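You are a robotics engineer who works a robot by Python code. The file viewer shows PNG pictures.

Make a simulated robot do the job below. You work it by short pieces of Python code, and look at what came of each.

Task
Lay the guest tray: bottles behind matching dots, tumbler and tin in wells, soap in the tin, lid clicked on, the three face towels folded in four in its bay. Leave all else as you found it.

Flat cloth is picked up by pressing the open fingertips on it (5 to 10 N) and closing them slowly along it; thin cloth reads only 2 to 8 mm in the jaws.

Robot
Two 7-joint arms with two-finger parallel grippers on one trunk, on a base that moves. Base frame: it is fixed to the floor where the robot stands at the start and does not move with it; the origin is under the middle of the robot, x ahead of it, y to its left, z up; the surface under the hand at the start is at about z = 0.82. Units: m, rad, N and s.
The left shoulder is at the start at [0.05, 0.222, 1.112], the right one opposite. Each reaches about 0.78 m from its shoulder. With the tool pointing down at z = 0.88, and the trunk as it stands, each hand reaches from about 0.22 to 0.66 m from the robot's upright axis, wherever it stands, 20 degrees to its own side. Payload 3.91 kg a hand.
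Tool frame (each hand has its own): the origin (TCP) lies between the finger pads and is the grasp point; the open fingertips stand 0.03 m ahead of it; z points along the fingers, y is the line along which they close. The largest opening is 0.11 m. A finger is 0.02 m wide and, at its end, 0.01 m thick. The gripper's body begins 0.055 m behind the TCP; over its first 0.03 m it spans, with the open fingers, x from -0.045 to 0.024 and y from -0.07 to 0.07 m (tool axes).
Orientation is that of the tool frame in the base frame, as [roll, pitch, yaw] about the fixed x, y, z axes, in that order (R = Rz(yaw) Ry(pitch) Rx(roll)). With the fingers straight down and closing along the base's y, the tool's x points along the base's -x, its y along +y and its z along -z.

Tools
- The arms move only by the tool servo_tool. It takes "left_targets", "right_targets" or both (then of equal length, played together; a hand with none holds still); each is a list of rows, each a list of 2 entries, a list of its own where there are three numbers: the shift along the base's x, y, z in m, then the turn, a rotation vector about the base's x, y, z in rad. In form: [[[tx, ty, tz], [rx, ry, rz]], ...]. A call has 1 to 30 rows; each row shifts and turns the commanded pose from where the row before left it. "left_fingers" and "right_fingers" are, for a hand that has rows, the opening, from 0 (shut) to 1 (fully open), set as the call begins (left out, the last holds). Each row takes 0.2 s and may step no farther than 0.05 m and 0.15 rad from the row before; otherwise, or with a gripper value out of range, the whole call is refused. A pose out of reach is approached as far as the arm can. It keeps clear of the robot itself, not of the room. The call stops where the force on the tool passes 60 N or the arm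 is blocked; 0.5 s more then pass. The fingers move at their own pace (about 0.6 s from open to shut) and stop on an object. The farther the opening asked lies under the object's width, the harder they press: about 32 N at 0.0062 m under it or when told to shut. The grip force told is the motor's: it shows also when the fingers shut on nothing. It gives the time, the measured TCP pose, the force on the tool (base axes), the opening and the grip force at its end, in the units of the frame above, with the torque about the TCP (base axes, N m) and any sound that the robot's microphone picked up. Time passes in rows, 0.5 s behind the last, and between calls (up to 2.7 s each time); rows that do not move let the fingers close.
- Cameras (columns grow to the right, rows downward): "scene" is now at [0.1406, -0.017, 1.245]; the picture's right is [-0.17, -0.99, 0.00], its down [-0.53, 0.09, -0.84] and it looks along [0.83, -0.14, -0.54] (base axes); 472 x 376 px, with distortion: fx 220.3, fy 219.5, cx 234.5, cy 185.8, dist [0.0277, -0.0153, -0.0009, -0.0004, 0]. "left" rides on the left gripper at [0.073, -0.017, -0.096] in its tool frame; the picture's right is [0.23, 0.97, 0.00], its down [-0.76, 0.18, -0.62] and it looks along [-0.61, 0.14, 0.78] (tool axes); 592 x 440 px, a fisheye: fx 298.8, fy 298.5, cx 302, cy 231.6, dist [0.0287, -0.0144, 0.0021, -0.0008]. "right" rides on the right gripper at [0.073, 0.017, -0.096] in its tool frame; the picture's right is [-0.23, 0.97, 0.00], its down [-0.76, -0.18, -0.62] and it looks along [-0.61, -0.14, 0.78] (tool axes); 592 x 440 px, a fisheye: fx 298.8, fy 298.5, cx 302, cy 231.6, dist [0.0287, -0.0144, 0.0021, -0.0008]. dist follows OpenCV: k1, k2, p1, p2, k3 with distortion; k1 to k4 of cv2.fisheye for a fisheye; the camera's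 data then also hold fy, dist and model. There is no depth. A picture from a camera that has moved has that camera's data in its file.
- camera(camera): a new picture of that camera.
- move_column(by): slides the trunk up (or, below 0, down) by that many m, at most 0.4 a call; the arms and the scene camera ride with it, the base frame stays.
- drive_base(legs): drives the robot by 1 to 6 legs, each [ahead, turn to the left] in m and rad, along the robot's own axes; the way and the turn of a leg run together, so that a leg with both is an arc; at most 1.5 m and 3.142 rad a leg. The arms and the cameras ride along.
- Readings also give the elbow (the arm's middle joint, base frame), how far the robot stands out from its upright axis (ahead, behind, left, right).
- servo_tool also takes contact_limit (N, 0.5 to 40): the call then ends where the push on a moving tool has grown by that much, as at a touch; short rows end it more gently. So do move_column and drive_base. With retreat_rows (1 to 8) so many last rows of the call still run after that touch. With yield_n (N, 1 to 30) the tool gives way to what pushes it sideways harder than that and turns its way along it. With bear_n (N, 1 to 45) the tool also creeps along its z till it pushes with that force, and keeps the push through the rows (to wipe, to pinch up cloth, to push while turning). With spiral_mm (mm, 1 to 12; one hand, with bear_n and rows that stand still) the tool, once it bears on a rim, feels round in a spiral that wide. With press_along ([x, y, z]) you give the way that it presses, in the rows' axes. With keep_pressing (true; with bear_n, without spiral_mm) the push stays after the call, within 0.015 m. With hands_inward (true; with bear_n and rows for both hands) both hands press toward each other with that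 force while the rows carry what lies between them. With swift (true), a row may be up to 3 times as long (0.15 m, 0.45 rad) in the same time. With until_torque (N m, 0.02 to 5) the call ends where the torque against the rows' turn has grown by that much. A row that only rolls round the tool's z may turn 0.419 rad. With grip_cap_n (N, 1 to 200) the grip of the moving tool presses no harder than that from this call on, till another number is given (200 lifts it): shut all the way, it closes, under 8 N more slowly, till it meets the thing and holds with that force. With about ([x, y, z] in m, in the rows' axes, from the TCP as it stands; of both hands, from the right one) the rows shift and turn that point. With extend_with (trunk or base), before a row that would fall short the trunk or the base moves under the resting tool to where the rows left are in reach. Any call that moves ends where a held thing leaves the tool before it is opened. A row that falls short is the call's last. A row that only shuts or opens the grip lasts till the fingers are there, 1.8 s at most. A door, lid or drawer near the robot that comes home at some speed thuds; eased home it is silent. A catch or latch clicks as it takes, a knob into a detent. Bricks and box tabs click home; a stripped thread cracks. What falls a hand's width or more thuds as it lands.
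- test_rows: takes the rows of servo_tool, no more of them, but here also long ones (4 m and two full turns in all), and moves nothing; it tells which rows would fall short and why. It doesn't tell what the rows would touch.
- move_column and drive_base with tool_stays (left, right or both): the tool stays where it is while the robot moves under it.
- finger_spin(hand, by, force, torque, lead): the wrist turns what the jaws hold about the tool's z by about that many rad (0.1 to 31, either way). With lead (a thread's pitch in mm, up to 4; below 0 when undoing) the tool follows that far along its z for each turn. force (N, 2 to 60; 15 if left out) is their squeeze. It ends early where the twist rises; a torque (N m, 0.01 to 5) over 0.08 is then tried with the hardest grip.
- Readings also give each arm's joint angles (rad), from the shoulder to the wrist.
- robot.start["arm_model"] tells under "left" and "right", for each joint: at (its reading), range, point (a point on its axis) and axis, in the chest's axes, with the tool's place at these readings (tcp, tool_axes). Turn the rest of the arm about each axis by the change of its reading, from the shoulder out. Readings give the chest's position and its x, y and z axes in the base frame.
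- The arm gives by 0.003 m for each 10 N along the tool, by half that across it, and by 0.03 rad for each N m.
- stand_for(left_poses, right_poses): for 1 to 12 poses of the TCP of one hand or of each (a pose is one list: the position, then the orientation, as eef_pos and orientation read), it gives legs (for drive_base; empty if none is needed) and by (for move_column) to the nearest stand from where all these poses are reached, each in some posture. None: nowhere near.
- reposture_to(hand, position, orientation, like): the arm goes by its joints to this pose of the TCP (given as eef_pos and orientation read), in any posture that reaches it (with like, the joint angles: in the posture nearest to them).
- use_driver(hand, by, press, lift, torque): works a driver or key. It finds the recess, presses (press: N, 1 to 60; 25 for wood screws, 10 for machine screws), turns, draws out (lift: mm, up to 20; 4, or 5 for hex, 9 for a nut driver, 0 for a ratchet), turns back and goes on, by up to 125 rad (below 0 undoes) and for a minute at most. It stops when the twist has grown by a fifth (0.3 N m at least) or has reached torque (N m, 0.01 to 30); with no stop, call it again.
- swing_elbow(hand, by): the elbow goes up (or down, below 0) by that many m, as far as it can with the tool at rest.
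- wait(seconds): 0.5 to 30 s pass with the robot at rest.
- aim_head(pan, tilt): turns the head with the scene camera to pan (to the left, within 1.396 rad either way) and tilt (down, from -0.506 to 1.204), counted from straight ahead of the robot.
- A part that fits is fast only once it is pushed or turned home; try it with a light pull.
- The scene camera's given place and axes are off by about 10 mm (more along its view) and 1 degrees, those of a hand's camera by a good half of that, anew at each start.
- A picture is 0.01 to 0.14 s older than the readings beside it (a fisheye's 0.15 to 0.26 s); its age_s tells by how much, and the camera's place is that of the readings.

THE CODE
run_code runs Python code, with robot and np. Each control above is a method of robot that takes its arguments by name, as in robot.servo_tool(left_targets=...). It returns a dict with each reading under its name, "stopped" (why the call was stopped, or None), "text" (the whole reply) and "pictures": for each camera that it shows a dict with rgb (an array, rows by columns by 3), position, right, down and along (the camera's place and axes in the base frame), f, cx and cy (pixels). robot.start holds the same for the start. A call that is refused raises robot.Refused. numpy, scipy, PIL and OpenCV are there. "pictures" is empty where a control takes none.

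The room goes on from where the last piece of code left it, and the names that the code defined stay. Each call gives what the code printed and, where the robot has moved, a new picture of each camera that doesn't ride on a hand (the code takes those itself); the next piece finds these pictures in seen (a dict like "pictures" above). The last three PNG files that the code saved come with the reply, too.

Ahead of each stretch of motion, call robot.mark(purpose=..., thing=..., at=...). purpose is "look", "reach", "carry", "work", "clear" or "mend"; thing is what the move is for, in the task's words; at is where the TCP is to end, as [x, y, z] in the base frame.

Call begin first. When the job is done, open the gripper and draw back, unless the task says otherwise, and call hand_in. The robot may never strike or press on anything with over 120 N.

Request:
begin()

```text
The code runs in /workdir/runs/start0.
time_s: 0.0
left_eef_pos: [0.3056, 0.1531, 1.077]
left_orientation: [-3.14, 0.002, -3.14]
left_contact_force: [0.0, 0.0, 0.0]
left_ft_torque: [0.0, 0.0, 0.0]
left_opening: 0.11
left_finger_force: 0.1
left_joint angles: [2.023, 0.833, -1.466, 2.18, -1.065, 1.742, -1.731]
left_elbow: [0.243, 0.429, 1.208]
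right_eef_pos: [0.4725, -0.1713, 1.0117]
right_orientation: [3.142, 0.0, 3.14]
right_contact_force: [0.0, 0.0, 0.0]
right_ft_torque: [0.0, 0.0, 0.0]
right_opening: 0.11
right_finger_force: 0.0
right_joint angles: [1.766, 0.672, -1.552, 1.611, -1.412, 1.705, -2.189]
right_elbow: [0.291, -0.392, 1.16]
trunk travel left (down, up): [-0.354, 0.128]
robot x, y, heading: [-0.0017, 0.0004, 0.001]
stands out: [0.52, 0.29, 0.49, 0.45]
chest position: [0.0, 0.0, 1.112]
chest axes: [[1.0, 0.0, 0.0], [0.0, 1.0, 0.0], [0.0, 0.0, 1.0]]
head pan, tilt: [-0.168, 0.569]
at 0 s; pictures: scene
```

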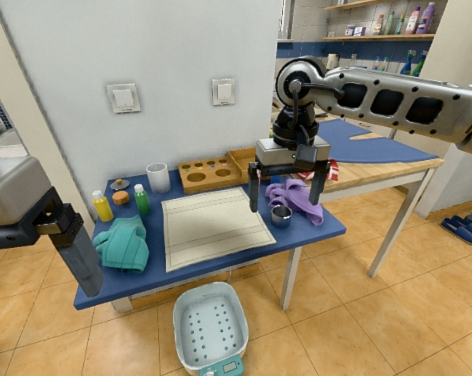

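```python
from PIL import Image
import cv2
print(robot.start.keys())
for k,v in robot.start.items():
    if k not in('pictures','text'): print(k,v)
def save(p,name,scale=1,crop=None):
    im=Image.fromarray(p['rgb'] if isinstance(p,dict) else p)
    if crop: im=im.crop(crop)
    if scale!=1: im=im.resize((int(im.width*scale),int(im.height*scale)),Image.LANCZOS)
    im.save(name)
P={}
for c in ['scene','left','right']:
    r=robot.camera(camera=c)
    P[c]=r['pictures'][c]
    print({k:v for k,v in P[c].items() if k!='rgb'})
save(P['scene'],'s.png',3)
save(P['left'],'l.png',2)
save(P['right'],'r.png',2)
```

```text
dict_keys(['stopped', 'text', 'time_s', 'left_eef_pos', 'left_orientation', 'left_contact_force', 'left_ft_torque', 'left_opening', 'left_finger_force', 'left_joint angles', 'left_elbow', 'right_eef_pos', 'right_orientation', 'right_contact_force', 'right_ft_torque', 'right_opening', 'right_finger_force', 'right_joint angles', 'right_elbow', 'trunk travel left (down, up)', 'robot x, y, heading', 'stands out', 'chest position', 'chest axes', 'head pan, tilt', 'pictures', 'arm_model'])
stopped None
time_s 0.0
left_eef_pos [0.3056, 0.1531, 1.077]
left_orientation [-3.14, 0.002, -3.14]
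left_contact_force [0.0, 0.0, 0.0]
left_ft_torque [0.0, 0.0, 0.0]
left_opening 0.11
left_finger_force 0.1
left_joint angles [2.023, 0.833, -1.466, 2.18, -1.065, 1.742, -1.731]
left_elbow [0.243, 0.429, 1.208]
right_eef_pos [0.4725, -0.1713, 1.0117]
right_orientation [3.142, 0.0, 3.14]
right_contact_force [0.0, 0.0, 0.0]
right_ft_torque [0.0, 0.0, 0.0]
right_opening 0.11
right_finger_force 0.0
right_joint angles [1.766, 0.672, -1.552, 1.611, -1.412, 1.705, -2.189]
right_elbow [0.291, -0.392, 1.16]
trunk travel left (down, up) [-0.354, 0.128]
robot x, y, heading [-0.0017, 0.0004, 0.001]
stands out [0.52, 0.29, 0.49, 0.45]
chest position [0.0, 0.0, 1.112]
chest axes [[1.0, 0.0, 0.0], [0.0, 1.0, 0.0], [0.0, 0.0, 1.0]]
head pan, tilt [-0.168, 0.569]
arm_model {'left': {'at': [2.02301, 0.83217, -1.4666, 2.17974, -1.06483, 1.74201, -1.73137], 'range': [[-1.15192, 2.96706], [-0.40143, 2.56563], [-2.56563, 2.56563], [0.03491, 2.51327], [-2.86234, 2.86234], [-2.00713, 2.00713], [-3.00197, 3.00197]], 'point': [[0.05, 0.1578, 0.0], [0.05, 0.2222, 0.0], [0.1041, 0.2883, 0.0263], [0.2425, 0.4289, 0.0958], [0.2742, 0.3438, 0.1212], [0.3053, 0.1534, 0.1549], [0.3054, 0.1533, 0.0999]], 'axis': [[0.0, -1.0, 0.0], [-0.4369, 0.0, 0.8995], [-0.6056, -0.7394, -0.2941], [0.5037, -0.07, -0.8611], [-0.1589, 0.9722, -0.172], [0.9869, 0.1615, 0.0012], [-0.0015, 0.0014, 1.0]], 'slides': [False, False, False, False, False, False, False], 'tcp': [0.3056, 0.1531, -0.0351], 'tool_axes': [[-1.0, -0.0017, -0.0015], [-0.0017, 1.0, -0.0014], [0.0015, -0.0014, -1.0]]}, 'right': {'at': [1.76645, 0.67143, -1.55177, 1.61007, -1.41197, 1.70449, -2.18847], 'range': [[-1.15192, 2.96706], [-0.40143, 2.56563], [-2.56563, 2.56563], [0.03491, 2.51327], [-2.86234, 2.86234], [-2.00713, 2.00713], [-3.00197, 3.00197]], 'point':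 [[0.05, -0.1578, 0.0], [0.05, -0.2222, 0.0], [0.1186, -0.2778, 0.0136], [0.2907, -0.3917, 0.0481], [0.3596, -0.3292, 0.0635], [0.4723, -0.1712, 0.0897], [0.4724, -0.1713, 0.0347]], 'axis': [[0.0, -1.0, 0.0], [0.1944, 0.0, -0.9809], [0.768, -0.6222, 0.1522], [-0.2059, -0.0149, 0.9785], [0.5758, 0.8066, 0.1334], [-0.8138, 0.5811, -0.0008], [0.0007, -0.0003, -1.0]], 'slides': [False, False, False, False, False, False, False], 'tcp': [0.4725, -0.1713, -0.1003], 'tool_axes': [[-1.0, 0.0023, -0.0007], [0.0023, 1.0, -0.0003], [0.0007, -0.0003, -1.0]]}}
{'position': array([ 0.1406, -0.017 ,  1.245 ]), 'right': array([-0.1665, -0.986 ,  0.    ]), 'down': array([-0.5318,  0.0898, -0.8421]), 'along': array([ 0.8304, -0.1402, -0.5393]), 'f': 220.3, 'cx': 234.5, 'cy': 185.8, 'fy': 219.5, 'dist': array([ 0.0277, -0.0153, -0.0009, -0.0004,  0.    ]), 'model': 'radial', 'age_s': 0.11}
{'position': array([0.2334, 0.1358, 1.1726]), 'right': array([-0.2272,  0.9738, -0.0015]), 'down': array([0.7612, 0.1785, 0.6236]), 'along': array([ 0.6075,  0.1406, -0.7818]), 'f': 298.8, 'cx': 302.0, 'cy': 231.6, 'fy': 298.5, 'dist': array([ 0.0287, -0.0144,  0.0021, -0.0008]), 'model': 'fisheye', 'age_s': 0.167}
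{'position': array([ 0.4007, -0.154 ,  1.1074]), 'right': array([ 2.311e-01,  9.729e-01, -4.000e-04]), 'down': array([ 0.7608, -0.1804,  0.6233]), 'along': array([ 0.6063, -0.1444, -0.782 ]), 'f': 298.8, 'cx': 302.0, 'cy': 231.6, 'fy': 298.5, 'dist': array([ 0.0287, -0.0144,  0.0021, -0.0008]), 'model': 'fisheye', 'age_s': 0.21}
at 0 s; pictures: s.png, l.png, r.png
```

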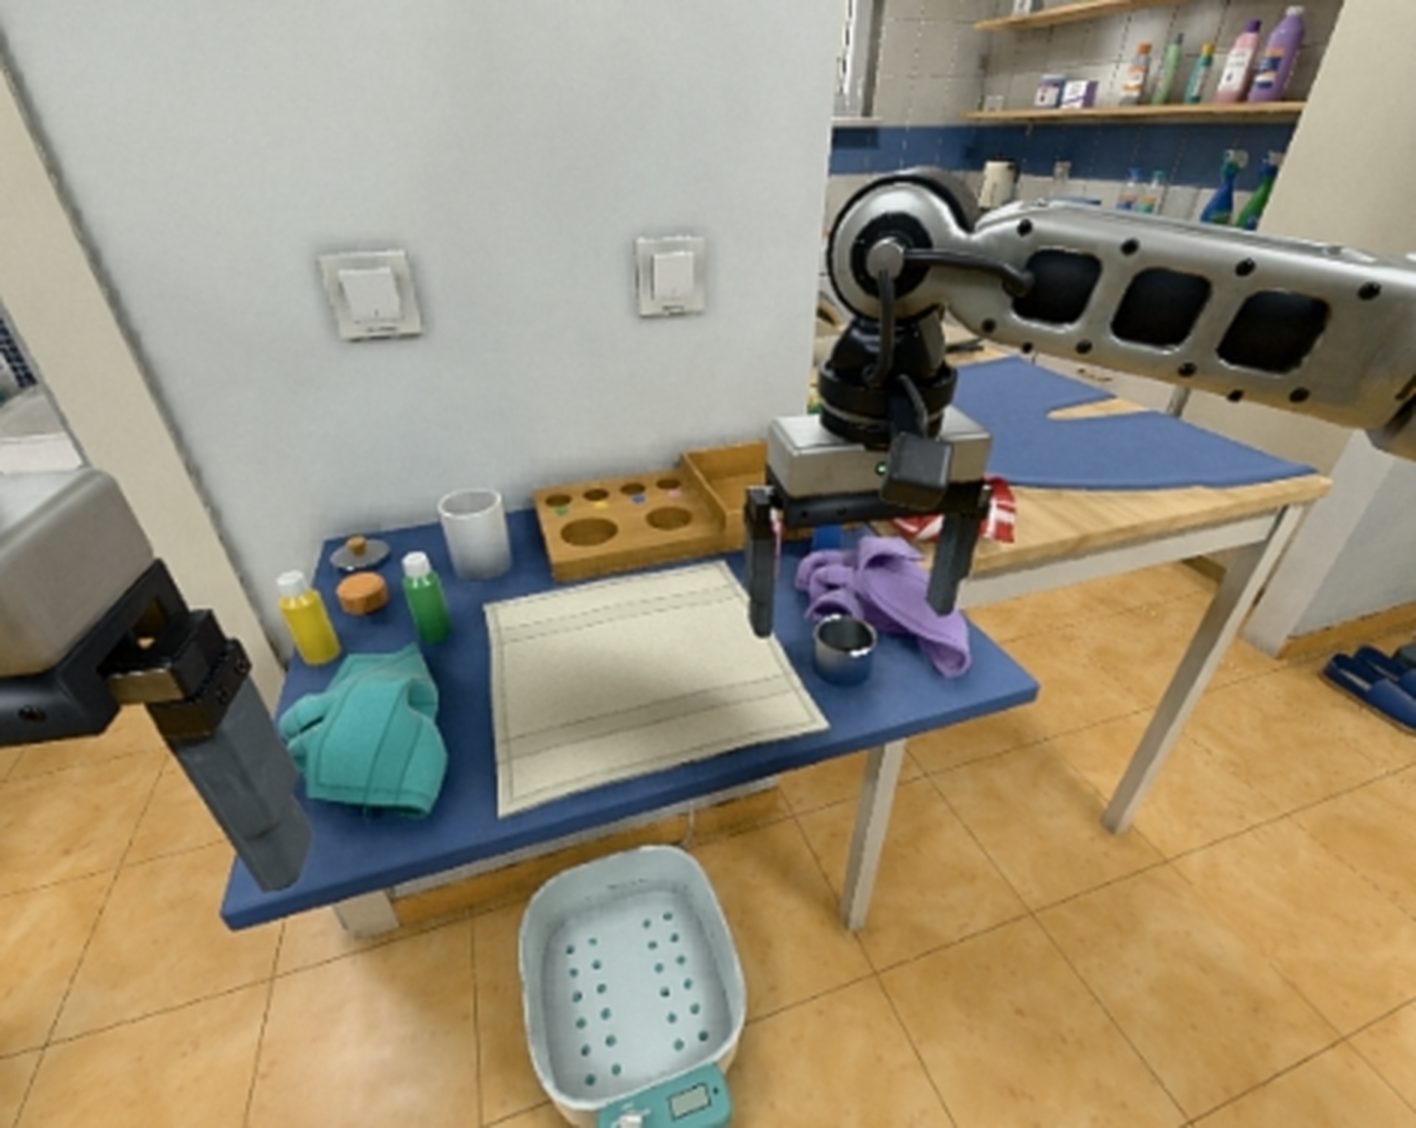

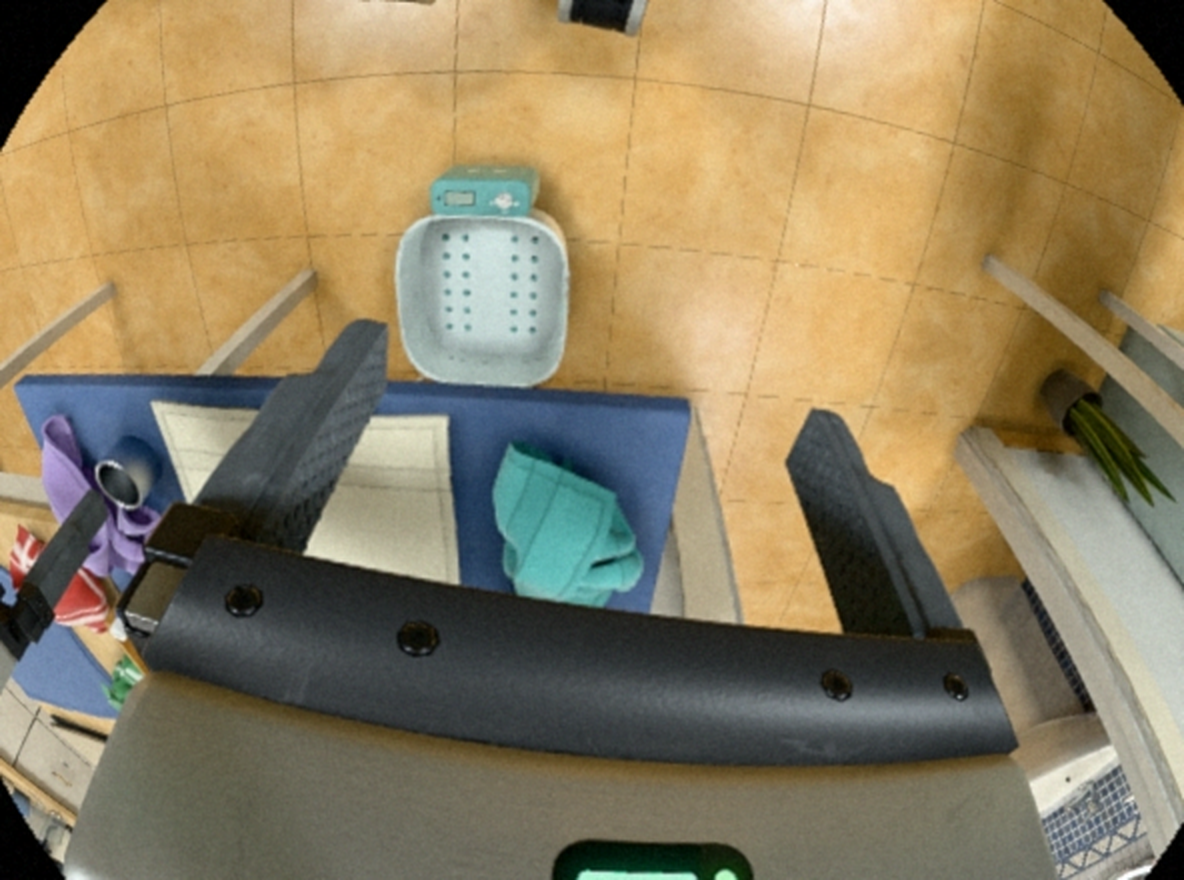

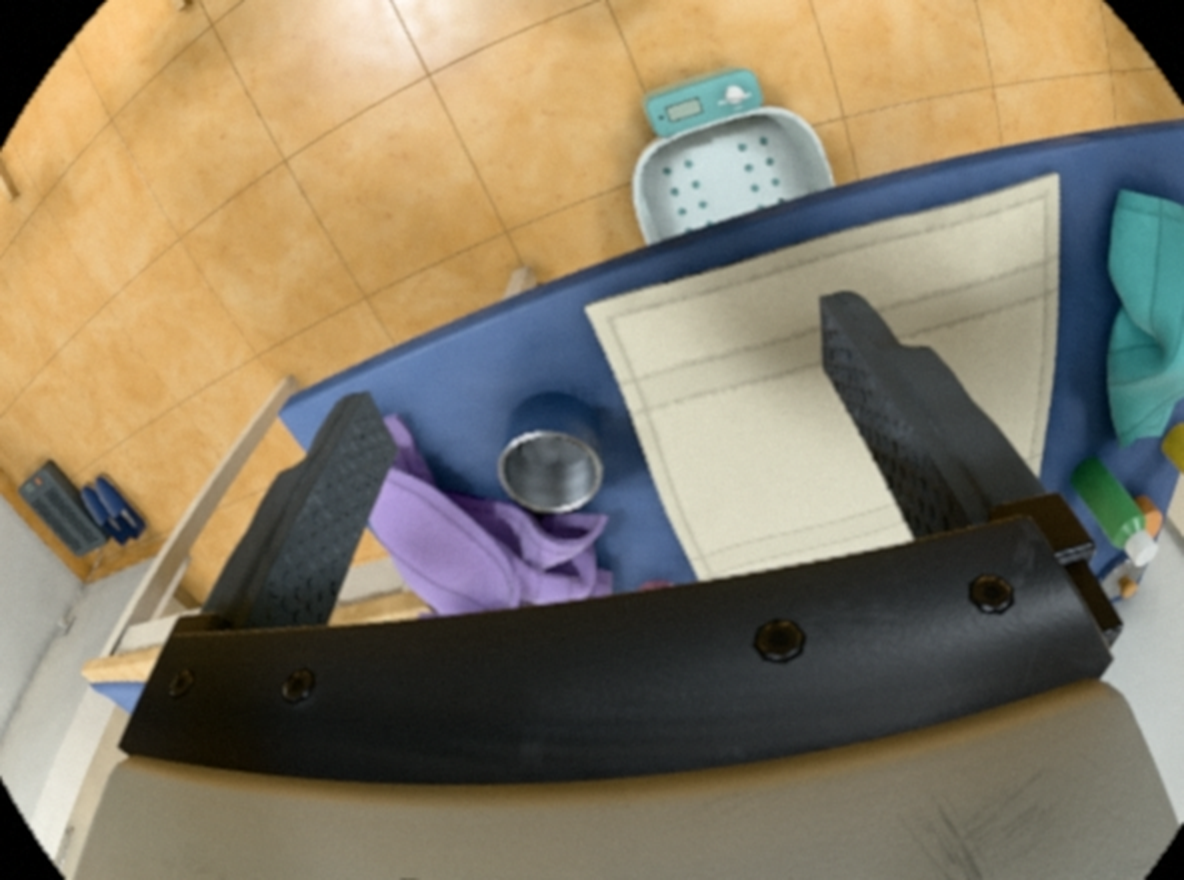

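```python
from scipy.spatial.transform import Rotation as Rot
from PIL import ImageDraw
def Kmat(p): return np.array([[p['f'],0,p['cx']],[0,p.get('fy',p['f']),p['cy']],[0,0,1.]])
def Rcam(p):
    R=np.array([p['right'],p['down'],p['along']],float)
    u,s,vt=np.linalg.svd(R); return u@vt
def proj(p,X):
    X=np.atleast_2d(np.array(X,float))
    c=(X-np.array(p['position']))@Rcam(p).T
    d=np.array(p['dist'],float)
    if p['model']=='fisheye':
        r=np.hypot(c[:,0],c[:,1]); th=np.arctan2(r,c[:,2])
        td=th*(1+d[0]*th**2+d[1]*th**4+d[2]*th**6+d[3]*th**8)
        s=td/np.maximum(r,1e-9); x=c[:,0]*s; y=c[:,1]*s
    else:
        z=np.where(c[:,2]>1e-3,c[:,2],1e-3)
        x0=c[:,0]/z; y0=c[:,1]/z; r2=x0**2+y0**2
        r2c=np.minimum(r2,3)
        k=1+d[0]*r2c+d[1]*r2c**2+d[4]*r2c**3
        x=x0*k+2*d[2]*x0*y0+d[3]*(r2+2*x0**2); y=y0*k+d[2]*(r2+2*y0**2)+2*d[3]*x0*y0
    return np.stack([p['f']*x+p['cx'],p['fy']*y+p['cy']],1)
def ray(p,uv):
    uv=np.atleast_2d(np.array(uv,float)).reshape(-1,1,2)
    d=np.array(p['dist'],float)
    if p['model']=='fisheye':
        x=(uv[:,0,0]-p['cx'])/p['f']; y=(uv[:,0,1]-p['cy'])/p['fy']
        td=np.hypot(x,y); th=td.copy()
        for i in range(20):
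            th=td/(1+d[0]*th**2+d[1]*th**4+d[2]*th**6+d[3]*th**8)
        s=np.sin(th)/np.maximum(td,1e-9)
        c=np.stack([x*s,y*s,np.cos(th)],1)
    else:
        n=cv2.undistortPointsIter(uv,Kmat(p),d,None,None,(3,50,1e-9)).reshape(-1,2) if hasattr(cv2,'undistortPointsIter') else cv2.undistortPoints(uv,Kmat(p),d).reshape(-1,2)
        c=np.c_[n,np.ones(len(n))]; c/=np.linalg.norm(c,axis=1)[:,None]
    return c@Rcam(p)
def onz(p,uv,z):
    r=ray(p,uv); o=np.array(p['position'])
    t=(z-o[2])/r[:,2]
    return o+r*t[:,None]
def tri(obs):
    A=np.zeros((3,3));b=np.zeros(3)
    for p,uv in obs:
        r=ray(p,uv)[0]; M=np.eye(3)-np.outer(r,r); A+=M; b+=M@np.array(p['position'])
    X=np.linalg.solve(A,b)
    return X,[np.round(proj(p,X)[0]-np.array(uv),1) for p,uv in obs]
def top(p,z,xr=(0.3,0.9),yr=(-0.5,0.45),res=0.00075,grid=0.05,name=None,marks=()):
    xs=np.arange(xr[1],xr[0],-res); ys=np.arange(yr[1],yr[0],-res)
    Xg,Yg=np.meshgrid(xs,ys,indexing='ij')
    uv=proj(p,np.c_[Xg.ravel(),Yg.ravel(),np.full(Xg.size,z)]).reshape(len(xs),len(ys),2).astype(np.float32)
    im=cv2.remap(p['rgb'],uv[...,0],uv[...,1],cv2.INTER_CUBIC)
    I=Image.fromarray(im); D=ImageDraw.Draw(I,'RGBA')
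    if grid:
        for x in np.arange(np.ceil(xr[0]/grid)*grid,xr[1],grid):
            r=(xr[1]-x)/res; D.line([(0,r),(I.width,r)],fill=(255,255,255,70)); D.text((2,r-11),'%.2f'%x,fill=(255,0,0,255))
        for y in np.arange(np.ceil(yr[0]/grid)*grid,yr[1],grid):
            c=(yr[1]-y)/res; D.line([(c,0),(c,I.height)],fill=(255,255,255,70)); D.text((c+2,2),'%.2f'%y,fill=(255,0,0,255))
    for m in marks:
        r=(xr[1]-m[0])/res; c=(yr[1]-m[1])/res
        rad=(m[2]/res if len(m)>2 else 3)
        D.ellipse([c-rad,r-rad,c+rad,r+rad],outline=(255,0,0,255))
    if name: I.save(name)
    return I
top(P['scene'],0.82,name='t.png')
save(P['scene'],'s.png',6,crop=(80,135,320,235))
top(P['right'],0.82,name='t2.png')
```

```text
at 0 s; pictures: t.png, s.png, t2.png
```

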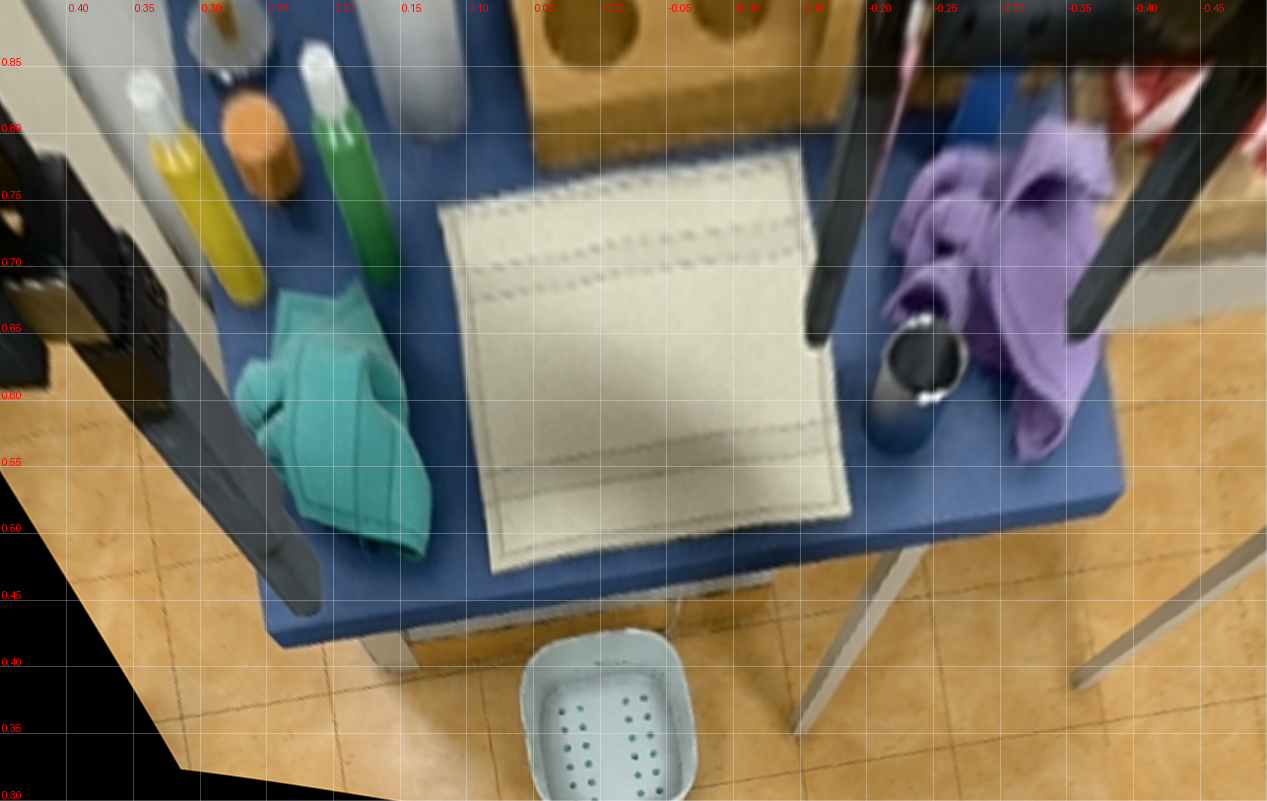

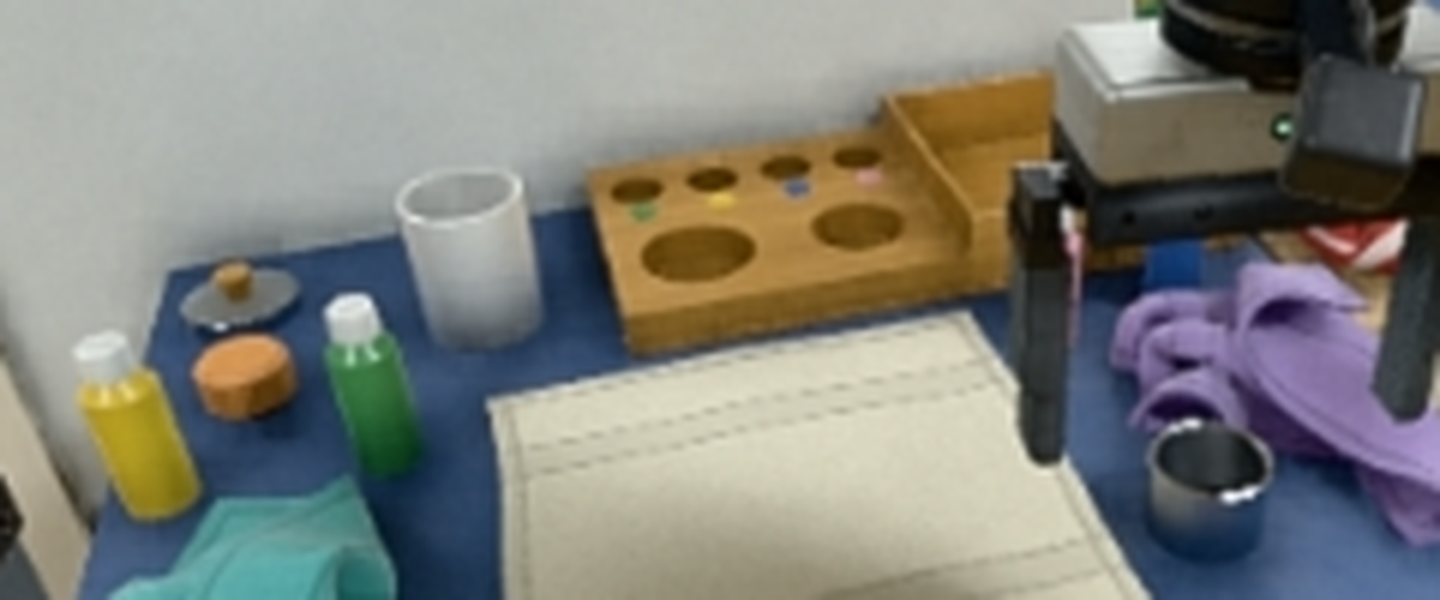

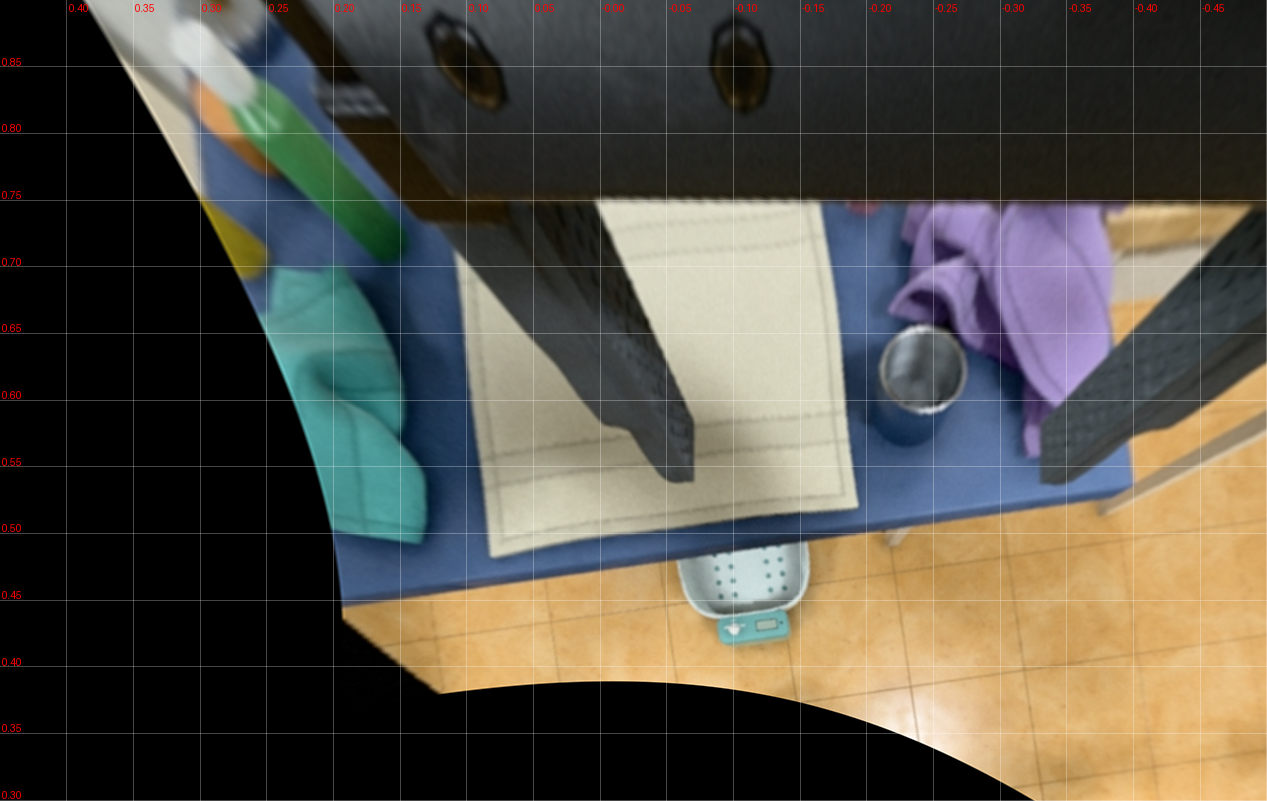

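```python
S,L,R=P['scene'],P['left'],P['right']
np.set_printoptions(precision=4,suppress=True)
print('towel FL',tri([(S,(499/3-.33,816/3-.33)),(L,(448/2-.25,416/2-.25)),(R,(1059/2-.25,174/2-.25))]))
print('towel FR',tri([(S,(829/3-.33,727/3-.33)),(L,(151/2-.25,402/2-.25)),(R,(585/2-.25,307/2-.25))]))
print('table FR',tri([(S,(1039/3-.33,685/3-.33)),(L,(14/2-.25,385/2-.25)),(R,(278/2-.25,414/2-.25))]))
print('table FL',tri([(S,(220/3-.33,913/3-.33)),(L,(690/2-.25,408/2-.25))]))
print('bath knob',tri([(S,(630/3-.33,1117/3-.33)),(L,(505/2-.25,201/2-.25)),(R,(736/2-.25,94/2-.25))]))
print('bath lcd',tri([(S,(690/3-.33,1101/3-.33)),(L,(461/2-.25,198/2-.25)),(R,(684/2-.25,109/2-.25))]))
print('bath front floor',onz(L,[(445/2,168/2),(535/2,168/2)],0.0),onz(L,[(445/2,168/2),(535/2,168/2)],0.03))
print('wheel',onz(L,[(600/2,28/2),(400/2,2/2)],0.05),onz(L,[(600/2,28/2),(400/2,2/2)],0.1))
print('table back',onz(S,[(326/3,541/3),(535/3,506/3)],0.82))
print('leg',onz(S,[(855/3,928/3),(370/3,935/3),(780/3,815/3)],0.0))
top(L,0.0,xr=(0,1.2),yr=(-0.7,0.7),res=0.0015,grid=0.1,name='t.png')
```

```text
towel FL (array([0.481 , 0.0809, 0.8211]), [array([ 0.3, -4. ]), array([ 1.8, -4.5]), array([-0.8, -1.3])])
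towel FR (array([ 0.5254, -0.192 ,  0.8142]), [array([ 0. , -1.9]), array([ 0.2, -4.2]), array([2.2, 2. ])])
table FR (array([ 0.5464, -0.4055,  0.8081]), [array([-0., -1.]), array([-1.2, -3.1]), array([3.6, 1.9])])
table FL (array([0.4287, 0.2435, 0.8318]), [array([ 1.7, -4.5]), array([ 2.3, -5.1])])
bath knob (array([0.4947, 0.0241, 0.1659]), [array([-0.7, -1.8]), array([ 0. , -2.4]), array([-0. ,  0.9])])
bath lcd (array([ 0.5073, -0.0556,  0.1427]), [array([-0.9, -2.1]), array([ 0. , -2.8]), array([-0.1,  0.9])])
bath front floor [[ 0.5015 -0.1199  0.    ]
 [ 0.4714  0.0542  0.    ]] [[ 0.4947 -0.1133  0.03  ]
 [ 0.4653  0.0563  0.03  ]]
wheel [[ 0.1832  0.1154  0.05  ]
 [ 0.1874 -0.2406  0.05  ]] [[ 0.1855  0.1163  0.1   ]
 [ 0.1894 -0.2239  0.1   ]]
table back [[0.9089 0.3241 0.82  ]
 [0.9606 0.076  0.82  ]]
leg [[ 0.7506 -0.4047  0.    ]
 [ 0.8885  0.4761  0.    ]
 [ 1.0068 -0.3312  0.    ]]
at 0 s; pictures: t.png
```

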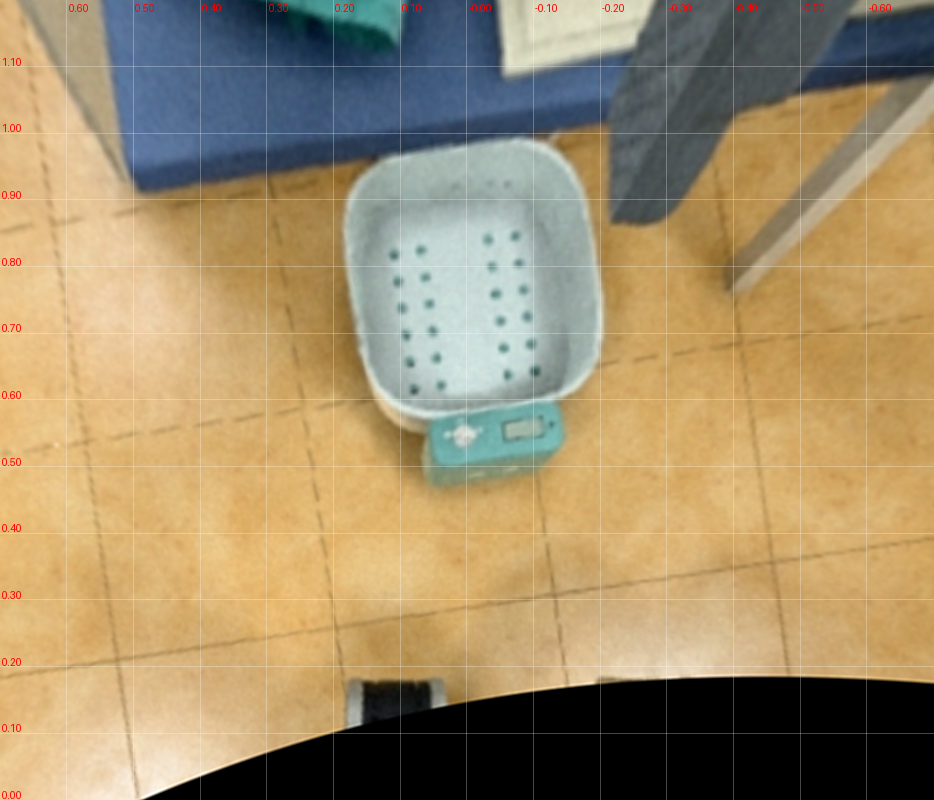

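```python
robot.mark(purpose="look",thing="table front and room for the base",at=[0.3056,0.1531,1.077])
r=robot.aim_head(pan=0.0,tilt=0.98)
print(r['text'])
S2=robot.camera(camera='scene')['pictures']['scene']
print({k:v for k,v in S2.items() if k!='rgb'})
save(S2,'s.png',3)
```

```text
time_s: 1.3
left_eef_pos: [0.3056, 0.1531, 1.077]
left_orientation: [-3.14, 0.002, -3.14]
left_contact_force: [0.0, 0.0, 0.0]
left_ft_torque: [0.01, -0.01, 0.0]
left_opening: 0.11
left_finger_force: 0.0
left_joint angles: [2.023, 0.833, -1.466, 2.18, -1.065, 1.742, -1.731]
left_elbow: [0.243, 0.429, 1.208]
right_eef_pos: [0.4725, -0.1713, 1.0117]
right_orientation: [3.142, 0.0, 3.14]
right_contact_force: [0.0, -0.1, 0.1]
right_ft_torque: [0.01, 0.01, 0.0]
right_opening: 0.11
right_finger_force: 0.0
right_joint angles: [1.766, 0.672, -1.552, 1.611, -1.412, 1.705, -2.189]
right_elbow: [0.291, -0.392, 1.16]
trunk travel left (down, up): [-0.354, 0.128]
robot x, y, heading: [-0.0017, 0.0004, 0.001]
stands out: [0.52, 0.29, 0.49, 0.45]
chest position: [0.0, 0.0, 1.112]
chest axes: [[1.0, 0.0, 0.0], [0.0, 1.0, 0.0], [0.0, 0.0, 1.0]]
head pan, tilt: [-0.002, 0.977]
{'position': array([ 0.1194, -0.0001,  1.2074]), 'right': array([-0.0015, -1.    ,  0.    ]), 'down': array([-0.8294,  0.0012, -0.5586]), 'along': array([ 0.5586, -0.0008, -0.8294]), 'f': 220.3, 'cx': 234.5, 'cy': 185.8, 'fy': 219.5, 'dist': array([ 0.0277, -0.0153, -0.0009, -0.0004,  0.    ]), 'model': 'radial', 'age_s': 0.113}
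at 1 s; pictures: scene, s.png
```

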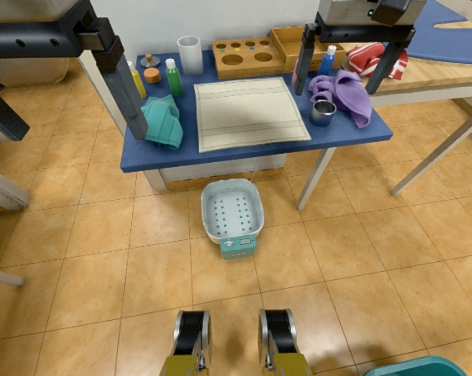

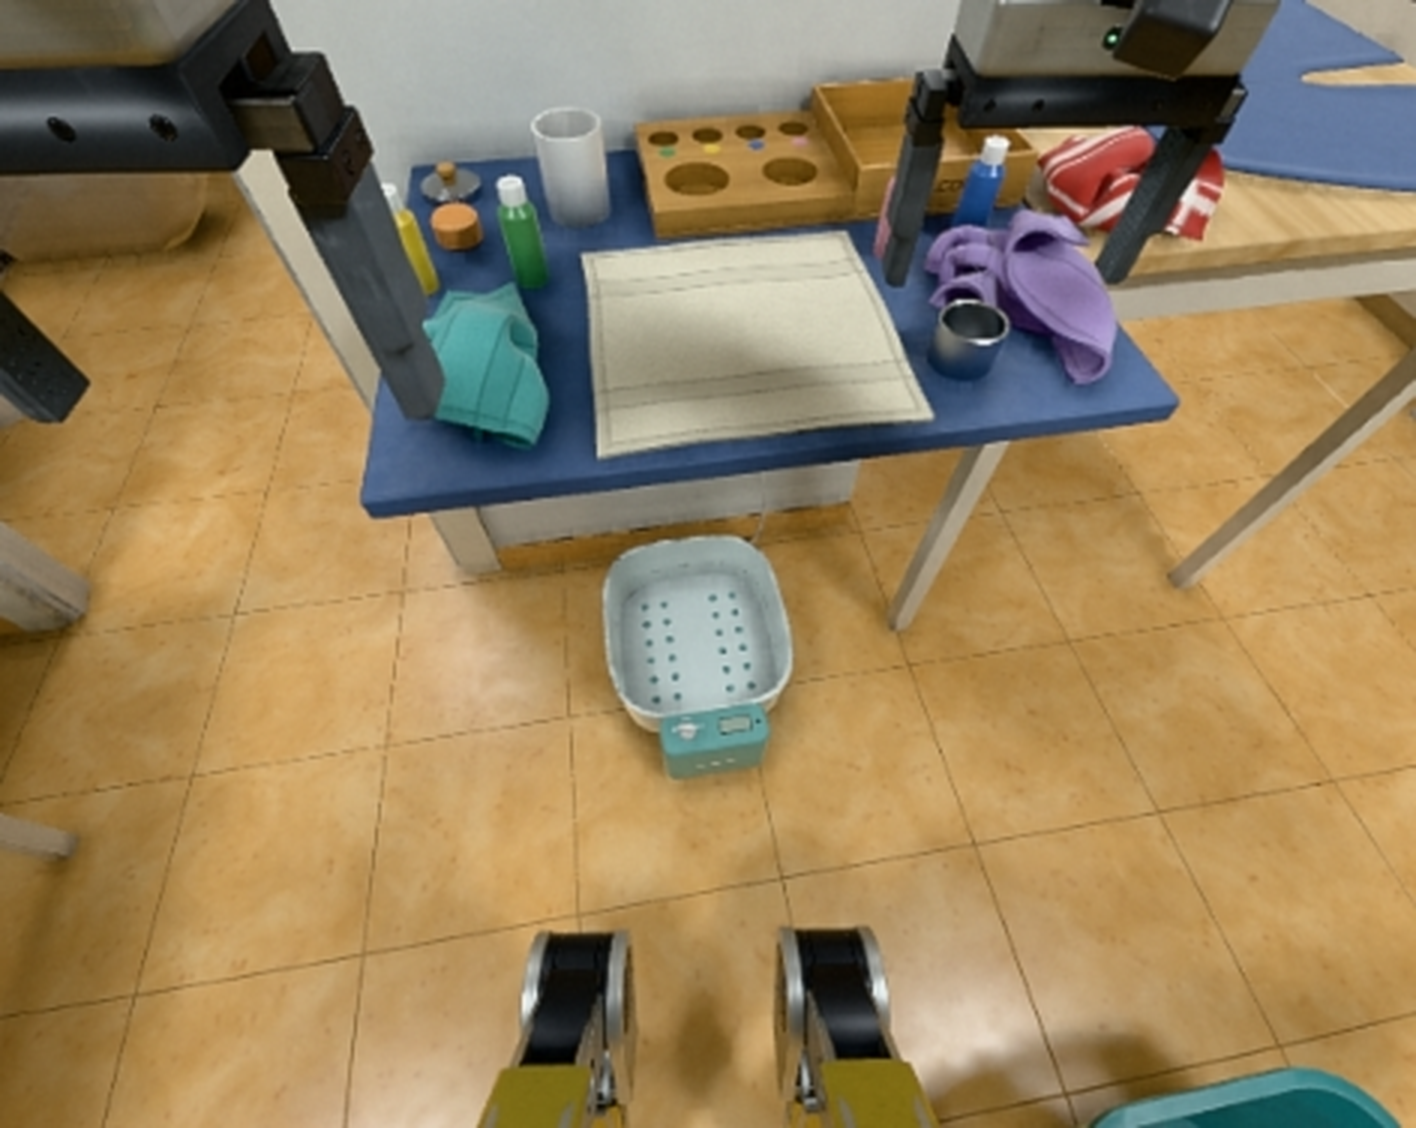

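```python
def u3(x,y): return ((x-1)/3,(y-1)/3)
def u2(x,y): return ((x-.5)/2,(y-.5)/2)
print('knee',tri([(S2,u3(546,932)),(L,u2(636,34))]),tri([(S2,u3(622,932)),(L,u2(562,20))]))
for z in (0.1,0.3,0.5): print(z,onz(S2,[u3(583,932),u3(828,930),u3(540,1068)],z))
print('tub',onz(S2,[u3(1095,1125),u3(1290,1070)],0.15))
print('table',onz(S2,[u3(362,499),u3(1178,401),u3(411,167),u3(635,150)],0.82))
print('bath',onz(S2,[u3(670,780),u3(760,770)],0.0))
top(S2,0.82,xr=(0.4,1.05),name='t.png')
save(S2,'s.png',6,crop=(125,20,365,135))
```

```text
knee (array([0.1902, 0.1681, 0.381 ]), [array([ 1.3, -1.6]), array([ 1.9, -1.4])]) (array([0.1906, 0.0811, 0.4086]), [array([ 1.8, -2.8]), array([ 2.9, -2.6])])
0.1 [[ 0.2078  0.1763  0.1   ]
 [ 0.2096 -0.1803  0.1   ]
 [ 0.0518  0.2167  0.1   ]]
0.3 [[ 0.1918  0.1445  0.3   ]
 [ 0.1933 -0.1477  0.3   ]
 [ 0.064   0.1775  0.3   ]]
0.5 [[ 0.1758  0.1126  0.5   ]
 [ 0.177  -0.1152  0.5   ]
 [ 0.0762  0.1384  0.5   ]]
tub [[-0.0017 -0.4739  0.15  ]
 [ 0.0494 -0.7381  0.15  ]]
table [[ 0.4342  0.2551  0.82  ]
 [ 0.5378 -0.3946  0.82  ]
 [ 0.9274  0.3375  0.82  ]
 [ 0.9699  0.0815  0.82  ]]
bath [[ 0.452   0.0612  0.    ]
 [ 0.4695 -0.101   0.    ]]
at 1 s; pictures: t.png, s.png
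```

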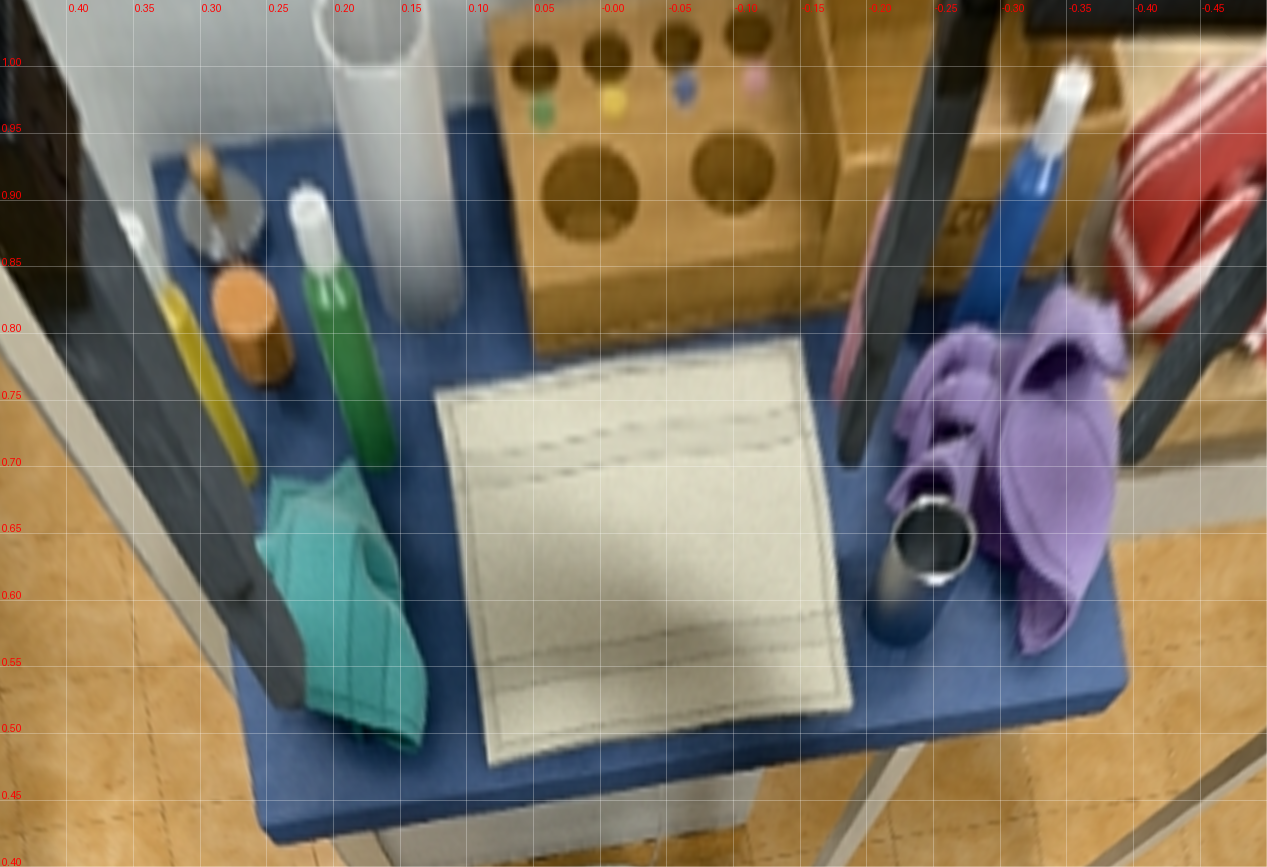

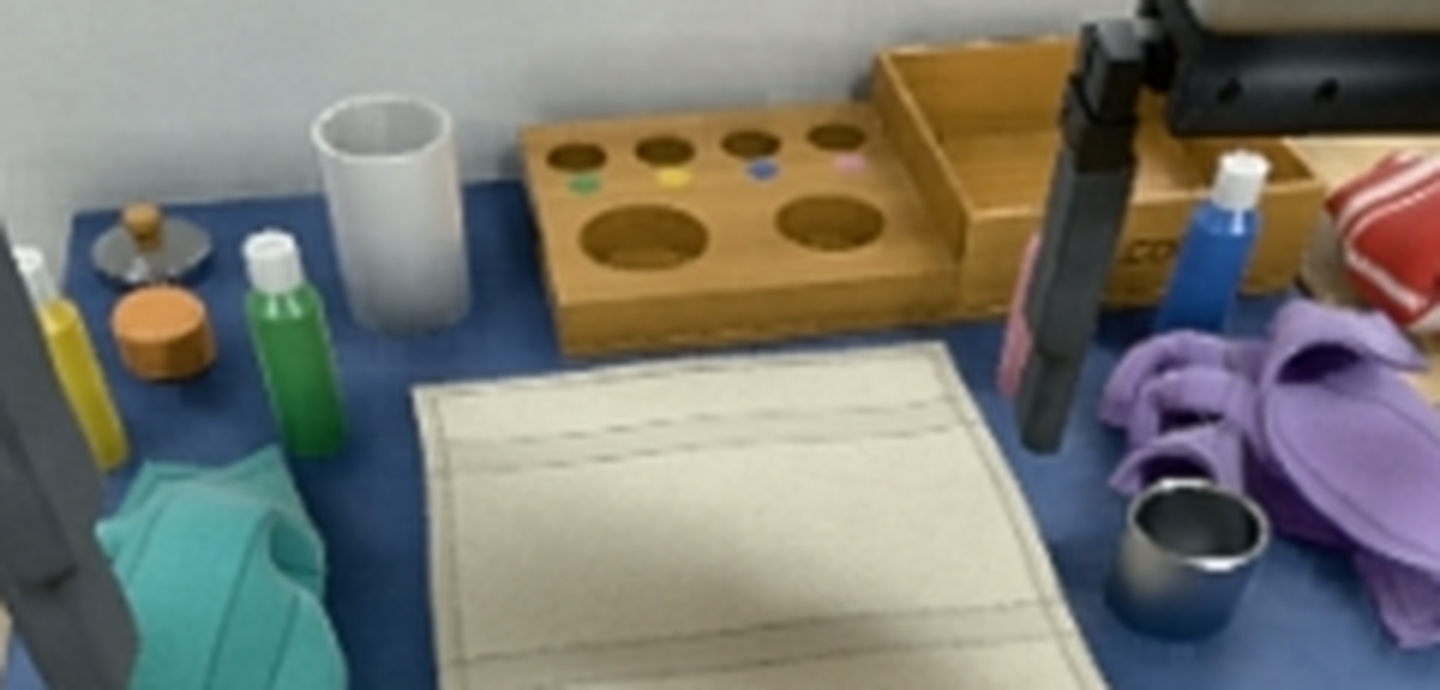

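```python
from scipy.optimize import least_squares
TH=0.158; O=np.array([0.486,-0.070,0.])
eu=np.array([np.cos(TH),np.sin(TH),0]); ev=np.array([-np.sin(TH),np.cos(TH),0]); ez=np.array([0,0,1.])
RT=np.c_[eu,ev,ez]
def W(u,v=None,z=None):
    a=np.array(u,float) if v is None else np.array([u,v,z],float)
    return O+a@RT.T
def T(X): return (np.array(X,float)-O)@RT
goal=W(-0.21,0.01,0)
def run_legs(legs,s=(-0.0017,0.0004,0.001)):
    x,y,h=s
    for a,t in legs:
        if abs(t)<1e-6: x+=a*np.cos(h); y+=a*np.sin(h)
        else: x+=a/t*(np.sin(h+t)-np.sin(h)); y+=-a/t*(np.cos(h+t)-np.cos(h))
        h+=t
    return np.array([x,y,h])
def f(q):
    e=run_legs([[0.09,q[0]],[q[1],TH-0.001-q[0]]]); return e[:2]-goal[:2]
q=least_squares(f,[-0.6,0.2]).x
legs=[[0.09,float(q[0])],[float(q[1]),float(TH-0.001-q[0])]]
print(goal,legs,run_legs(legs))
LOG=[]  # all pictures with state
def snap(cams=('scene','left','right'),tag=''):
    out={}
    for c in cams:
        r=robot.camera(camera=c); p=dict(r['pictures'][c]); p['cam']=c; p['tag']=tag; p['id']=len(LOG)
        LOG.append(p); out[c]=p
    return out
for c,p in (('scene',S),('left',L),('right',R),('scene',S2)):
    p['cam']=c;p['tag']='start';p['id']=len(LOG);LOG.append(p)
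robot.mark(purpose="reach",thing="stand at the table with the guest tray",at=[float(v) for v in goal+0.3056*eu+0.1531*ev+1.077*ez])
r=robot.drive_base(legs=legs); print(r['text']); ST=r
A=snap(tag='stand')
save(A['scene'],'s.png',3); save(A['left'],'l.png',2); save(A['right'],'r.png',2)
```

```text
[ 0.277  -0.0932  0.    ] [[0.09, -0.75984704919872], [0.21377590297332297, 0.9168470491987201]] [ 0.277  -0.0932  0.158 ]
time_s: 9.5
left_eef_pos: [0.514, -0.0231, 1.077]
left_orientation: [-3.14, 0.002, 2.868]
left_contact_force: [-0.5, -0.9, -0.3]
left_ft_torque: [0.05, -0.12, 0.12]
left_opening: 0.11
left_finger_force: 0.1
left_joint angles: [2.021, 0.833, -1.464, 2.18, -1.065, 1.744, -1.731]
left_elbow: [0.528, 0.259, 1.208]
right_eef_pos: [0.5863, -0.3807, 1.0115]
right_orientation: [3.141, 0.0, 2.864]
right_contact_force: [-1.1, -0.5, -0.3]
right_ft_torque: [0.19, -0.08, 0.0]
right_opening: 0.11
right_finger_force: 0.0
right_joint angles: [1.766, 0.672, -1.552, 1.611, -1.412, 1.705, -2.189]
right_elbow: [0.351, -0.544, 1.16]
trunk travel left (down, up): [-0.354, 0.128]
robot x, y, heading: [0.1777, -0.0867, -0.272]
stands out: [0.52, 0.29, 0.49, 0.45]
chest position: [0.1783, -0.0874, 1.112]
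chest axes: [[0.9623, -0.2719, 0.0], [0.2719, 0.9623, 0.0], [0.0, 0.0, 1.0]]
head pan, tilt: [-0.002, 0.977]
stops so far: 1
stopped in leg 2: the robot was blocked (the scanner: something stands in the base's way); the commanded pose is now the measured one
at 9 s; pictures: scene, s.png, l.png, r.png
```

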